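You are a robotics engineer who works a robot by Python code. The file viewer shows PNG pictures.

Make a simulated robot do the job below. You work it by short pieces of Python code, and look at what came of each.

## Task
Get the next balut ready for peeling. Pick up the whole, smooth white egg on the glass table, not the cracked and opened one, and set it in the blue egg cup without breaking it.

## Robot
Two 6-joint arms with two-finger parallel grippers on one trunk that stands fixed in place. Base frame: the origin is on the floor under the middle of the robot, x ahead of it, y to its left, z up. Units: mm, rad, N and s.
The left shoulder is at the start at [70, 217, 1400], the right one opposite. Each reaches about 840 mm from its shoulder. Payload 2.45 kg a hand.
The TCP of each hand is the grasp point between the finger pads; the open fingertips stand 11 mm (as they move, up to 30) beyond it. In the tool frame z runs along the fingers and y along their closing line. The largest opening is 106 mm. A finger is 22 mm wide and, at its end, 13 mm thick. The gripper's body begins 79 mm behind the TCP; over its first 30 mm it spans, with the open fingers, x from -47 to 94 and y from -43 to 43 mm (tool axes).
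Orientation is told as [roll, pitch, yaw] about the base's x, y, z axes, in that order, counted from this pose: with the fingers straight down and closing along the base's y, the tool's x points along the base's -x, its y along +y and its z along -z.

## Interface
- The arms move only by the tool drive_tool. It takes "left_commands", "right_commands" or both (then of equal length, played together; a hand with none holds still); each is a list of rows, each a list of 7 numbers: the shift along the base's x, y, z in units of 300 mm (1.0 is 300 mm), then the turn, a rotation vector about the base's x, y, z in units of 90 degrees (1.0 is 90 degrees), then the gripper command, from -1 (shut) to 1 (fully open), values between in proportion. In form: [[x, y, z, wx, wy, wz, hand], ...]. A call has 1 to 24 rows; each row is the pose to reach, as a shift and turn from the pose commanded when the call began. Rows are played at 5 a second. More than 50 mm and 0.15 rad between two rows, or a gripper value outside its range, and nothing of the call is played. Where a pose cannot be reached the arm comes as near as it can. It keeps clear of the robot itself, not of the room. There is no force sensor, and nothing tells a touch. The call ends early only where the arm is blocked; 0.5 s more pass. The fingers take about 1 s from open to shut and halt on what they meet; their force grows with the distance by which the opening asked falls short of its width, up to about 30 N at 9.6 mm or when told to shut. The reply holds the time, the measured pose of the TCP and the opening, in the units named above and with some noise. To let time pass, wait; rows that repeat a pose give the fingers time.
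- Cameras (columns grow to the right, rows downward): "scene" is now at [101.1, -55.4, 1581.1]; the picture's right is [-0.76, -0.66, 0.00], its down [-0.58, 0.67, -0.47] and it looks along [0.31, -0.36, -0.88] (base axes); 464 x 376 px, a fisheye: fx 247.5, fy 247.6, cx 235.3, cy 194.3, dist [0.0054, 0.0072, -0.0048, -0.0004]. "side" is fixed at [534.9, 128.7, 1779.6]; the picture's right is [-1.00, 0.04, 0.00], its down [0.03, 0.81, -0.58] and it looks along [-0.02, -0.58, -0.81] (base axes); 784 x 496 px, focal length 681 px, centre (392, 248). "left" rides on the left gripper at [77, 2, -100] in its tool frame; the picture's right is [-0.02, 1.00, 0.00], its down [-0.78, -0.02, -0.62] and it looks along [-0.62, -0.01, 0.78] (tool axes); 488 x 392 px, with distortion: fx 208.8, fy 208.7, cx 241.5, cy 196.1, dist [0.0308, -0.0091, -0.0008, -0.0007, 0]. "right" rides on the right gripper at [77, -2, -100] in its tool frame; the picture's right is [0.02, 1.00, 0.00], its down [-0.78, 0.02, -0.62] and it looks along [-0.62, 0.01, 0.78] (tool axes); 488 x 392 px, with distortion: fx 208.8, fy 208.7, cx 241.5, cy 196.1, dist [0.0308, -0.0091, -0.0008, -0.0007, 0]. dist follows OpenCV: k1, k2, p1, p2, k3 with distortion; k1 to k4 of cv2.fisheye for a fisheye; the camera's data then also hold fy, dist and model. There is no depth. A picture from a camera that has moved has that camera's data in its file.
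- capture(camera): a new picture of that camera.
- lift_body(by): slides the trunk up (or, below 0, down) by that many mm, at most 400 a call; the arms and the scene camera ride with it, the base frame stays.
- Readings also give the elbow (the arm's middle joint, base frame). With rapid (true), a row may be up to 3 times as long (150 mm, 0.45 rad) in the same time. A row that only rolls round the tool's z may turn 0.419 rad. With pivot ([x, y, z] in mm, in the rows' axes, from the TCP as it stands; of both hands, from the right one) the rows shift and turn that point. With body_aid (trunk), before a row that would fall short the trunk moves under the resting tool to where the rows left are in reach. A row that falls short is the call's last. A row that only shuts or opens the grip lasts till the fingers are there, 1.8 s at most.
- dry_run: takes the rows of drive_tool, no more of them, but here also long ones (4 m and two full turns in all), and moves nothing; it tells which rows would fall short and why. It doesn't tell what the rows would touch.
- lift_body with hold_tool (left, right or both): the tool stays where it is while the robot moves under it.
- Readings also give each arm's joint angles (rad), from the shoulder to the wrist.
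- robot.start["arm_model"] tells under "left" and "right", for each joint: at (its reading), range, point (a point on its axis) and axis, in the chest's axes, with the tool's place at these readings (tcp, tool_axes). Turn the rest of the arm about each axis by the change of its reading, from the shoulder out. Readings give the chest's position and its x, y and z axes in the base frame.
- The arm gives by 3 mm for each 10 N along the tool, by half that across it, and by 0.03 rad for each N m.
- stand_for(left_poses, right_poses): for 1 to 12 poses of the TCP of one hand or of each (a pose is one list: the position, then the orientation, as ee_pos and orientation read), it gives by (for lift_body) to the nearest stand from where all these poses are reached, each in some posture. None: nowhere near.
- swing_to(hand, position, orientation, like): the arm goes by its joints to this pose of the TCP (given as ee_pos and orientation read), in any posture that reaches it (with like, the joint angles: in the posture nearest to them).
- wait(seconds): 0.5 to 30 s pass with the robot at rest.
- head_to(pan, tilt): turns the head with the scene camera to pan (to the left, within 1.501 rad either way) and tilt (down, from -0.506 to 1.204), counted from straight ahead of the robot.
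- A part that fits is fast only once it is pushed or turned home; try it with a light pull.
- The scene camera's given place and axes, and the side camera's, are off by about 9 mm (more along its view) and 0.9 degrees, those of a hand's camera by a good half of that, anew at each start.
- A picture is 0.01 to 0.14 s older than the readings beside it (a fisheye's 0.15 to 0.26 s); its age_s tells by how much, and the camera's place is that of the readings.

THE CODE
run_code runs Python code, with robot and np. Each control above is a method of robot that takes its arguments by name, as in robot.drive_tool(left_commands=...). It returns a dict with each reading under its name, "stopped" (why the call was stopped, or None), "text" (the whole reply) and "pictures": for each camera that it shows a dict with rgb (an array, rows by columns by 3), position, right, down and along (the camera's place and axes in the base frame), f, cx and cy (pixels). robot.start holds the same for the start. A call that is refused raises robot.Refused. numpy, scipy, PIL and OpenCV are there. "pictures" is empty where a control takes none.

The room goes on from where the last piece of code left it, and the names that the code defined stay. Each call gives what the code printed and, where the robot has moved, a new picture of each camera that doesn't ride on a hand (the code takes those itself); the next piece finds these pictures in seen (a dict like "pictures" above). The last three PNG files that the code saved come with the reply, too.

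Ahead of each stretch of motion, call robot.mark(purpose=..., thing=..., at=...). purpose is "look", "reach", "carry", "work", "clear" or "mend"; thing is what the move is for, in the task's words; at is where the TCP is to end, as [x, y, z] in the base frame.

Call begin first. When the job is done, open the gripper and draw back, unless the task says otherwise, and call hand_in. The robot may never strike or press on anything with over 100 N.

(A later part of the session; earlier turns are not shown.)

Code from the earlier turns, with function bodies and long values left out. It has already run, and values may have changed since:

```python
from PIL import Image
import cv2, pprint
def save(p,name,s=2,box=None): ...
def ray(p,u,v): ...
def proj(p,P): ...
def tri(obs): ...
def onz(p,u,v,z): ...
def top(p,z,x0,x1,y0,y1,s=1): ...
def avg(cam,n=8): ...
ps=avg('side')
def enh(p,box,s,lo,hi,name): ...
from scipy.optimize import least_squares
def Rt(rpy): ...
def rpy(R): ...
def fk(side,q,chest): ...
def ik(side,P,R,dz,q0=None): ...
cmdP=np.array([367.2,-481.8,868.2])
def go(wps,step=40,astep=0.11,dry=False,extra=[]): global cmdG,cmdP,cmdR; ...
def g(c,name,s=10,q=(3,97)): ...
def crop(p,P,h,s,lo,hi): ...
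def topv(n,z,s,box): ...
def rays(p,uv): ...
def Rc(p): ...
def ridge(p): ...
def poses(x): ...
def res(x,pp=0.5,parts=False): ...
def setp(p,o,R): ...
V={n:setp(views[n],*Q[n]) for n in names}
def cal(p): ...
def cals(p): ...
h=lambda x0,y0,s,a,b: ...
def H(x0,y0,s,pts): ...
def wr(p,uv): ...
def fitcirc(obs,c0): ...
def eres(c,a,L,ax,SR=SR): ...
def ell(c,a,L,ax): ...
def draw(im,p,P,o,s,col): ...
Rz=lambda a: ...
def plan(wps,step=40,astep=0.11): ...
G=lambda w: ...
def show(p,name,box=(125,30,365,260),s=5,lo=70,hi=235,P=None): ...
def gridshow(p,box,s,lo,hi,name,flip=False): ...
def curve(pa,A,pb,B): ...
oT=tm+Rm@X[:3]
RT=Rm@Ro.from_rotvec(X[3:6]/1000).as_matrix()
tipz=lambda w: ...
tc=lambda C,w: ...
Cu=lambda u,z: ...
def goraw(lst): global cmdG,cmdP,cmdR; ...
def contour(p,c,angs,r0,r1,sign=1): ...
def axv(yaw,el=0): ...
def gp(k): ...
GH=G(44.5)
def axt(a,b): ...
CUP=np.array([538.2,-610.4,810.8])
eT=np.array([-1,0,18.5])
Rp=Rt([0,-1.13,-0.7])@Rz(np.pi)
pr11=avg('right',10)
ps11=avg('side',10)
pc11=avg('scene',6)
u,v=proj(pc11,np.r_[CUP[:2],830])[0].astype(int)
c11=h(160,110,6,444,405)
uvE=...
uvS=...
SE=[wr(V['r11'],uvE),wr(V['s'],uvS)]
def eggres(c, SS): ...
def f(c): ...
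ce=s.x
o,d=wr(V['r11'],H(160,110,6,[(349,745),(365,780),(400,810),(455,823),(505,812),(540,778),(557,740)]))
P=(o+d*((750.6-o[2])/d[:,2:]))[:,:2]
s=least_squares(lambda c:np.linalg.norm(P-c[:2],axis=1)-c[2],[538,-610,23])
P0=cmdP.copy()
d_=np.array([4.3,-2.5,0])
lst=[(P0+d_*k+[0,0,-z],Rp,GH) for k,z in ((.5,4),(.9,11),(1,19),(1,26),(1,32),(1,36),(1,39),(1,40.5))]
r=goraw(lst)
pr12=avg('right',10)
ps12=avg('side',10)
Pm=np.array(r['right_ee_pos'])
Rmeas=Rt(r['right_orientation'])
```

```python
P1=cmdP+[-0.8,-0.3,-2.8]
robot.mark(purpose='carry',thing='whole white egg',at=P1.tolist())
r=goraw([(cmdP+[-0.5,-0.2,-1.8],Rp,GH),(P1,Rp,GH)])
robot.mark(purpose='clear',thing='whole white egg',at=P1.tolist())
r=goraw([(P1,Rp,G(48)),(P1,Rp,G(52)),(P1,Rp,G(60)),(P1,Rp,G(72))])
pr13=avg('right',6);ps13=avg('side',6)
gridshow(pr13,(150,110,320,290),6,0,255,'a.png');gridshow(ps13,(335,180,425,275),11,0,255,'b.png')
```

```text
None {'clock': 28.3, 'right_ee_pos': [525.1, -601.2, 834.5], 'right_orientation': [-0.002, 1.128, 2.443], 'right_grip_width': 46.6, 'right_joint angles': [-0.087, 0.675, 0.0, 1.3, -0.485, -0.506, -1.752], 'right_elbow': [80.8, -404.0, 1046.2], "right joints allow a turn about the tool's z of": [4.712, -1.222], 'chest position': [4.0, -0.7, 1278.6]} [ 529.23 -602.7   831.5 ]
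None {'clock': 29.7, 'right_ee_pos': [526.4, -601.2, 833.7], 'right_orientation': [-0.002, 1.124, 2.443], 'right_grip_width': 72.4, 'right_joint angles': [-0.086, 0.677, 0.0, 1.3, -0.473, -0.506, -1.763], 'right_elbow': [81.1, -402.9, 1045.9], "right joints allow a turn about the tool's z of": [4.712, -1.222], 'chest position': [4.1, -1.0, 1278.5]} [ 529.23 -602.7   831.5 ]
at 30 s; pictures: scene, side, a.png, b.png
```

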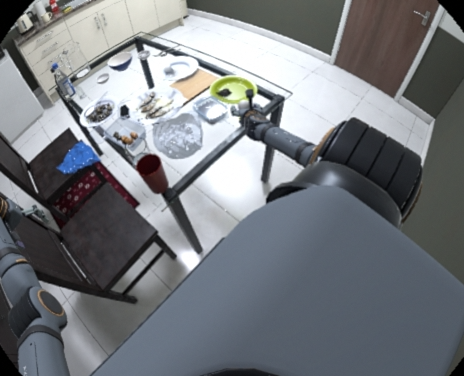

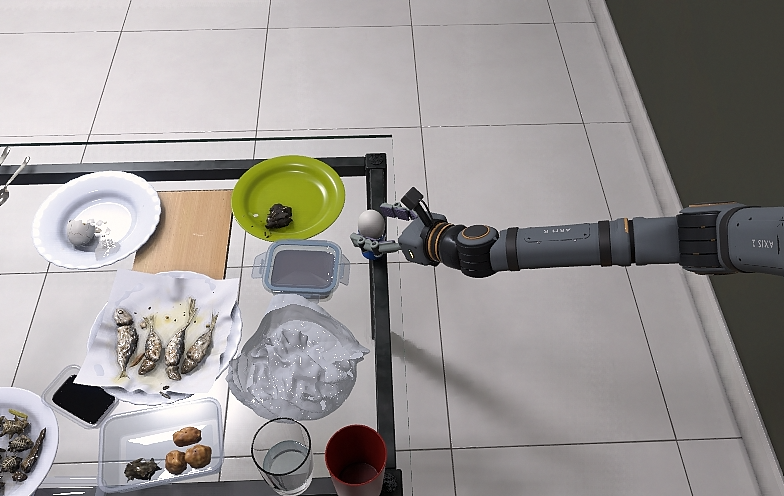

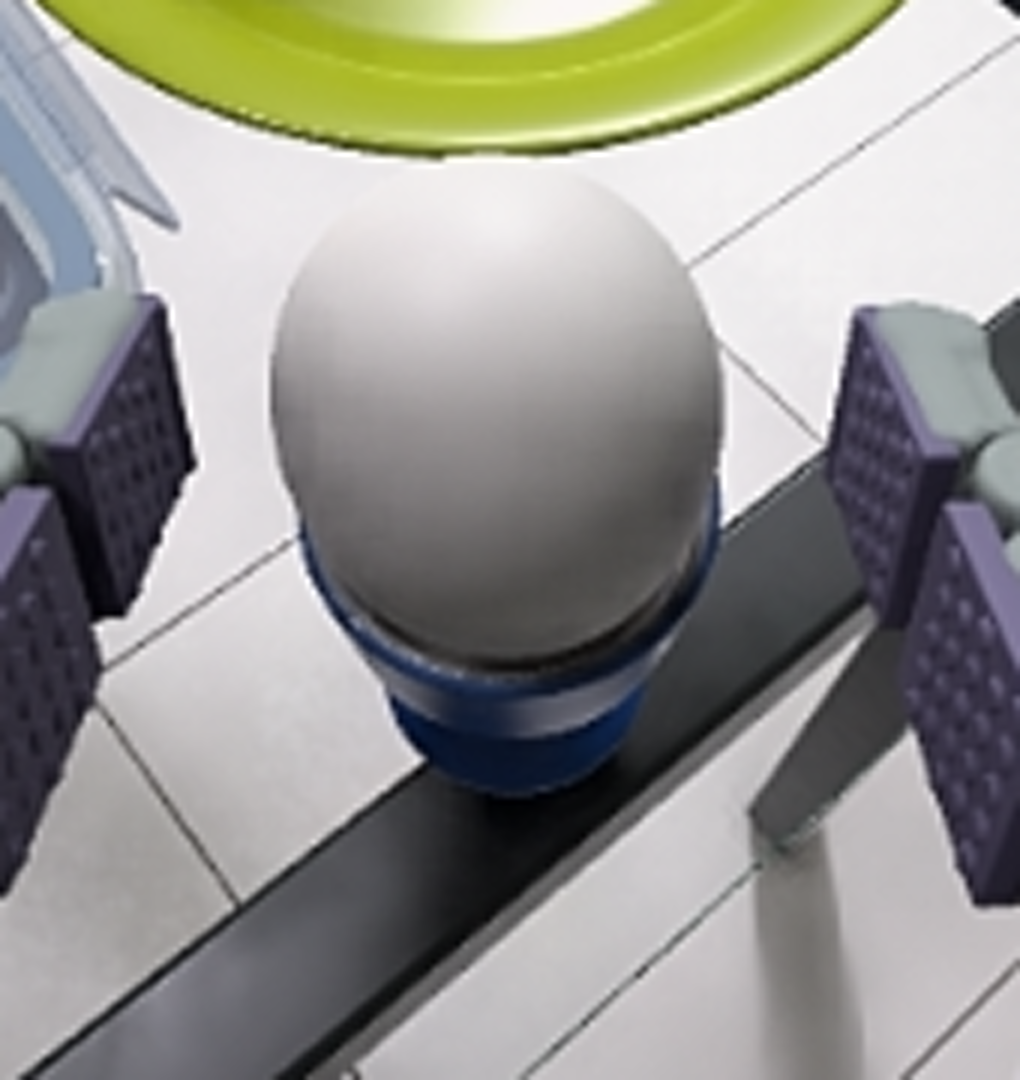

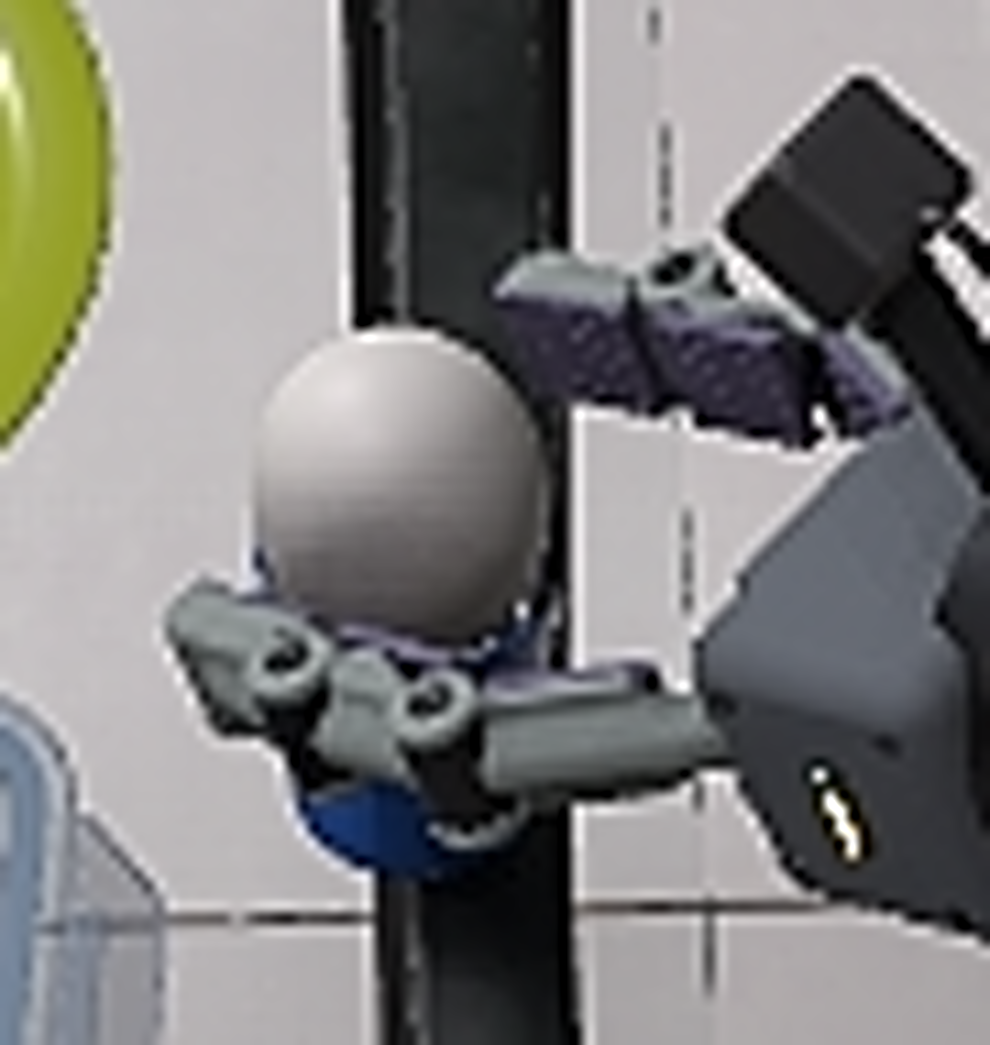

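```python
zt=Rp[:,2];P0=cmdP.copy()
W=[(P0-45*zt+[0,0,6],Rp,G(84),18),(P0-135*zt+[0,0,35],Rp,1.0,32)]
go(W,dry=True)
robot.mark(purpose='clear',thing='whole white egg',at=W[-1][0].tolist())
r=go(W)
pr14=avg('right',4);ps14=avg('side',6)
save(pr14,'right.png',2);gridshow(ps14,(335,180,425,275),10,0,255,'b.png')
Image.fromarray(np.hstack([cv2.resize(p['rgb'][130:,:420],None,fx=1.8,fy=1.8,interpolation=cv2.INTER_CUBIC) for p in (ps,ps14)])).save('a.png')
```

```text
7 every row is in reach
None {'clock': 31.8, 'right_ee_pos': [430.8, -522.7, 922.9], 'right_orientation': [-0.004, 1.128, 2.442], 'right_grip_width': 105.9, 'right_joint angles': [-0.787, 1.368, 0.0, 2.026, -0.354, -1.073, -1.084], 'right_elbow': [48.6, -508.5, 1219.4], "right joints allow a turn about the tool's z of": [4.014, -1.92], 'chest position': [3.9, -1.5, 1279.7]}
at 32 s; pictures: scene, side, right.png, b.png, a.png
```

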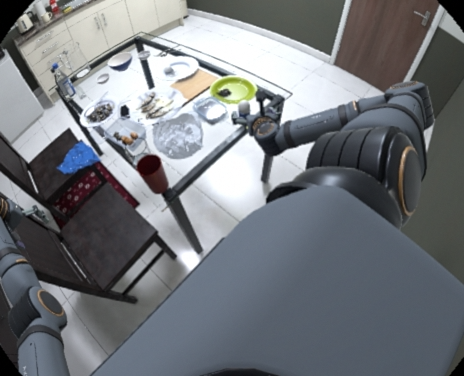

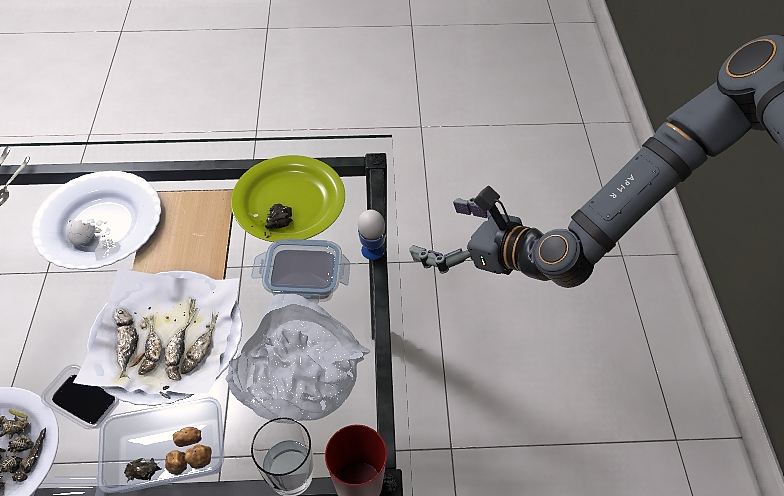

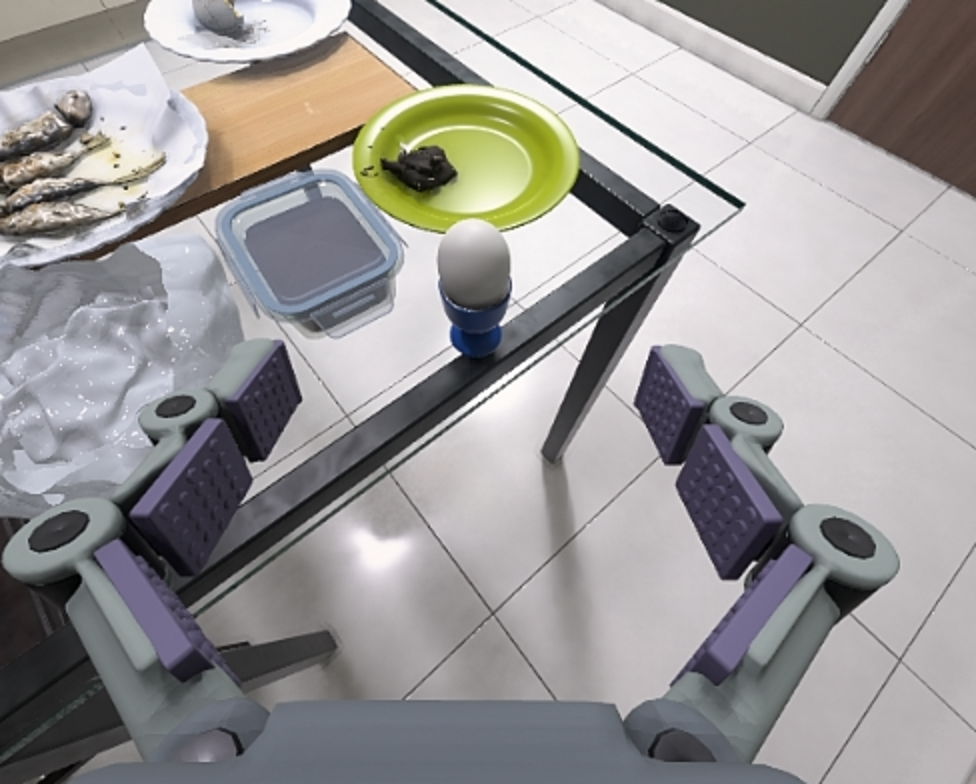

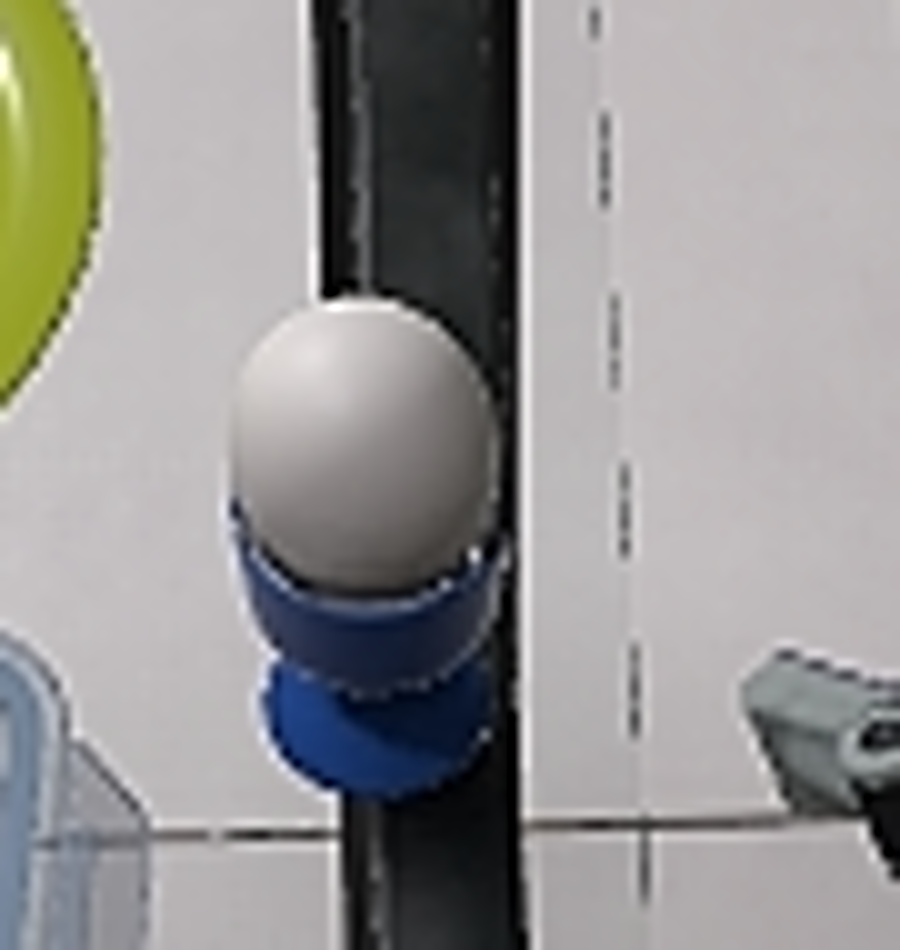

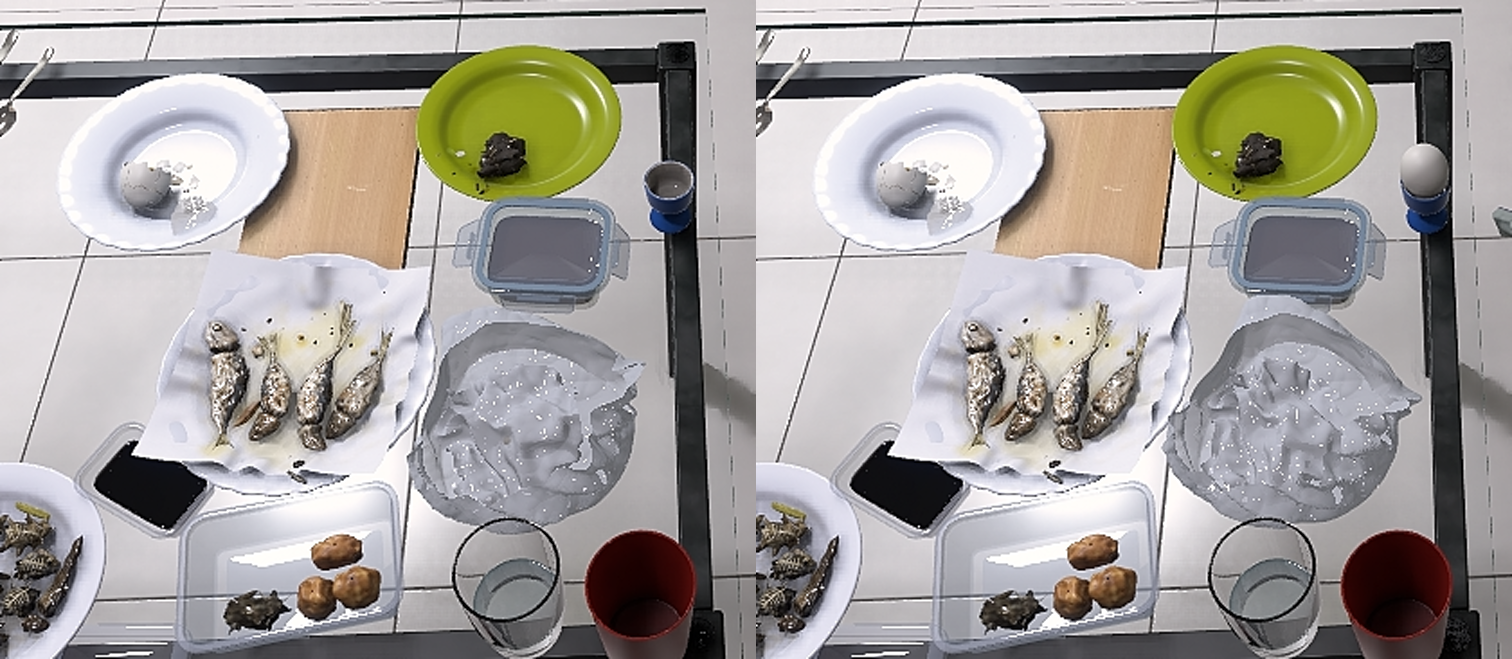

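Request:
hand_in()

```text
Handed in.
```

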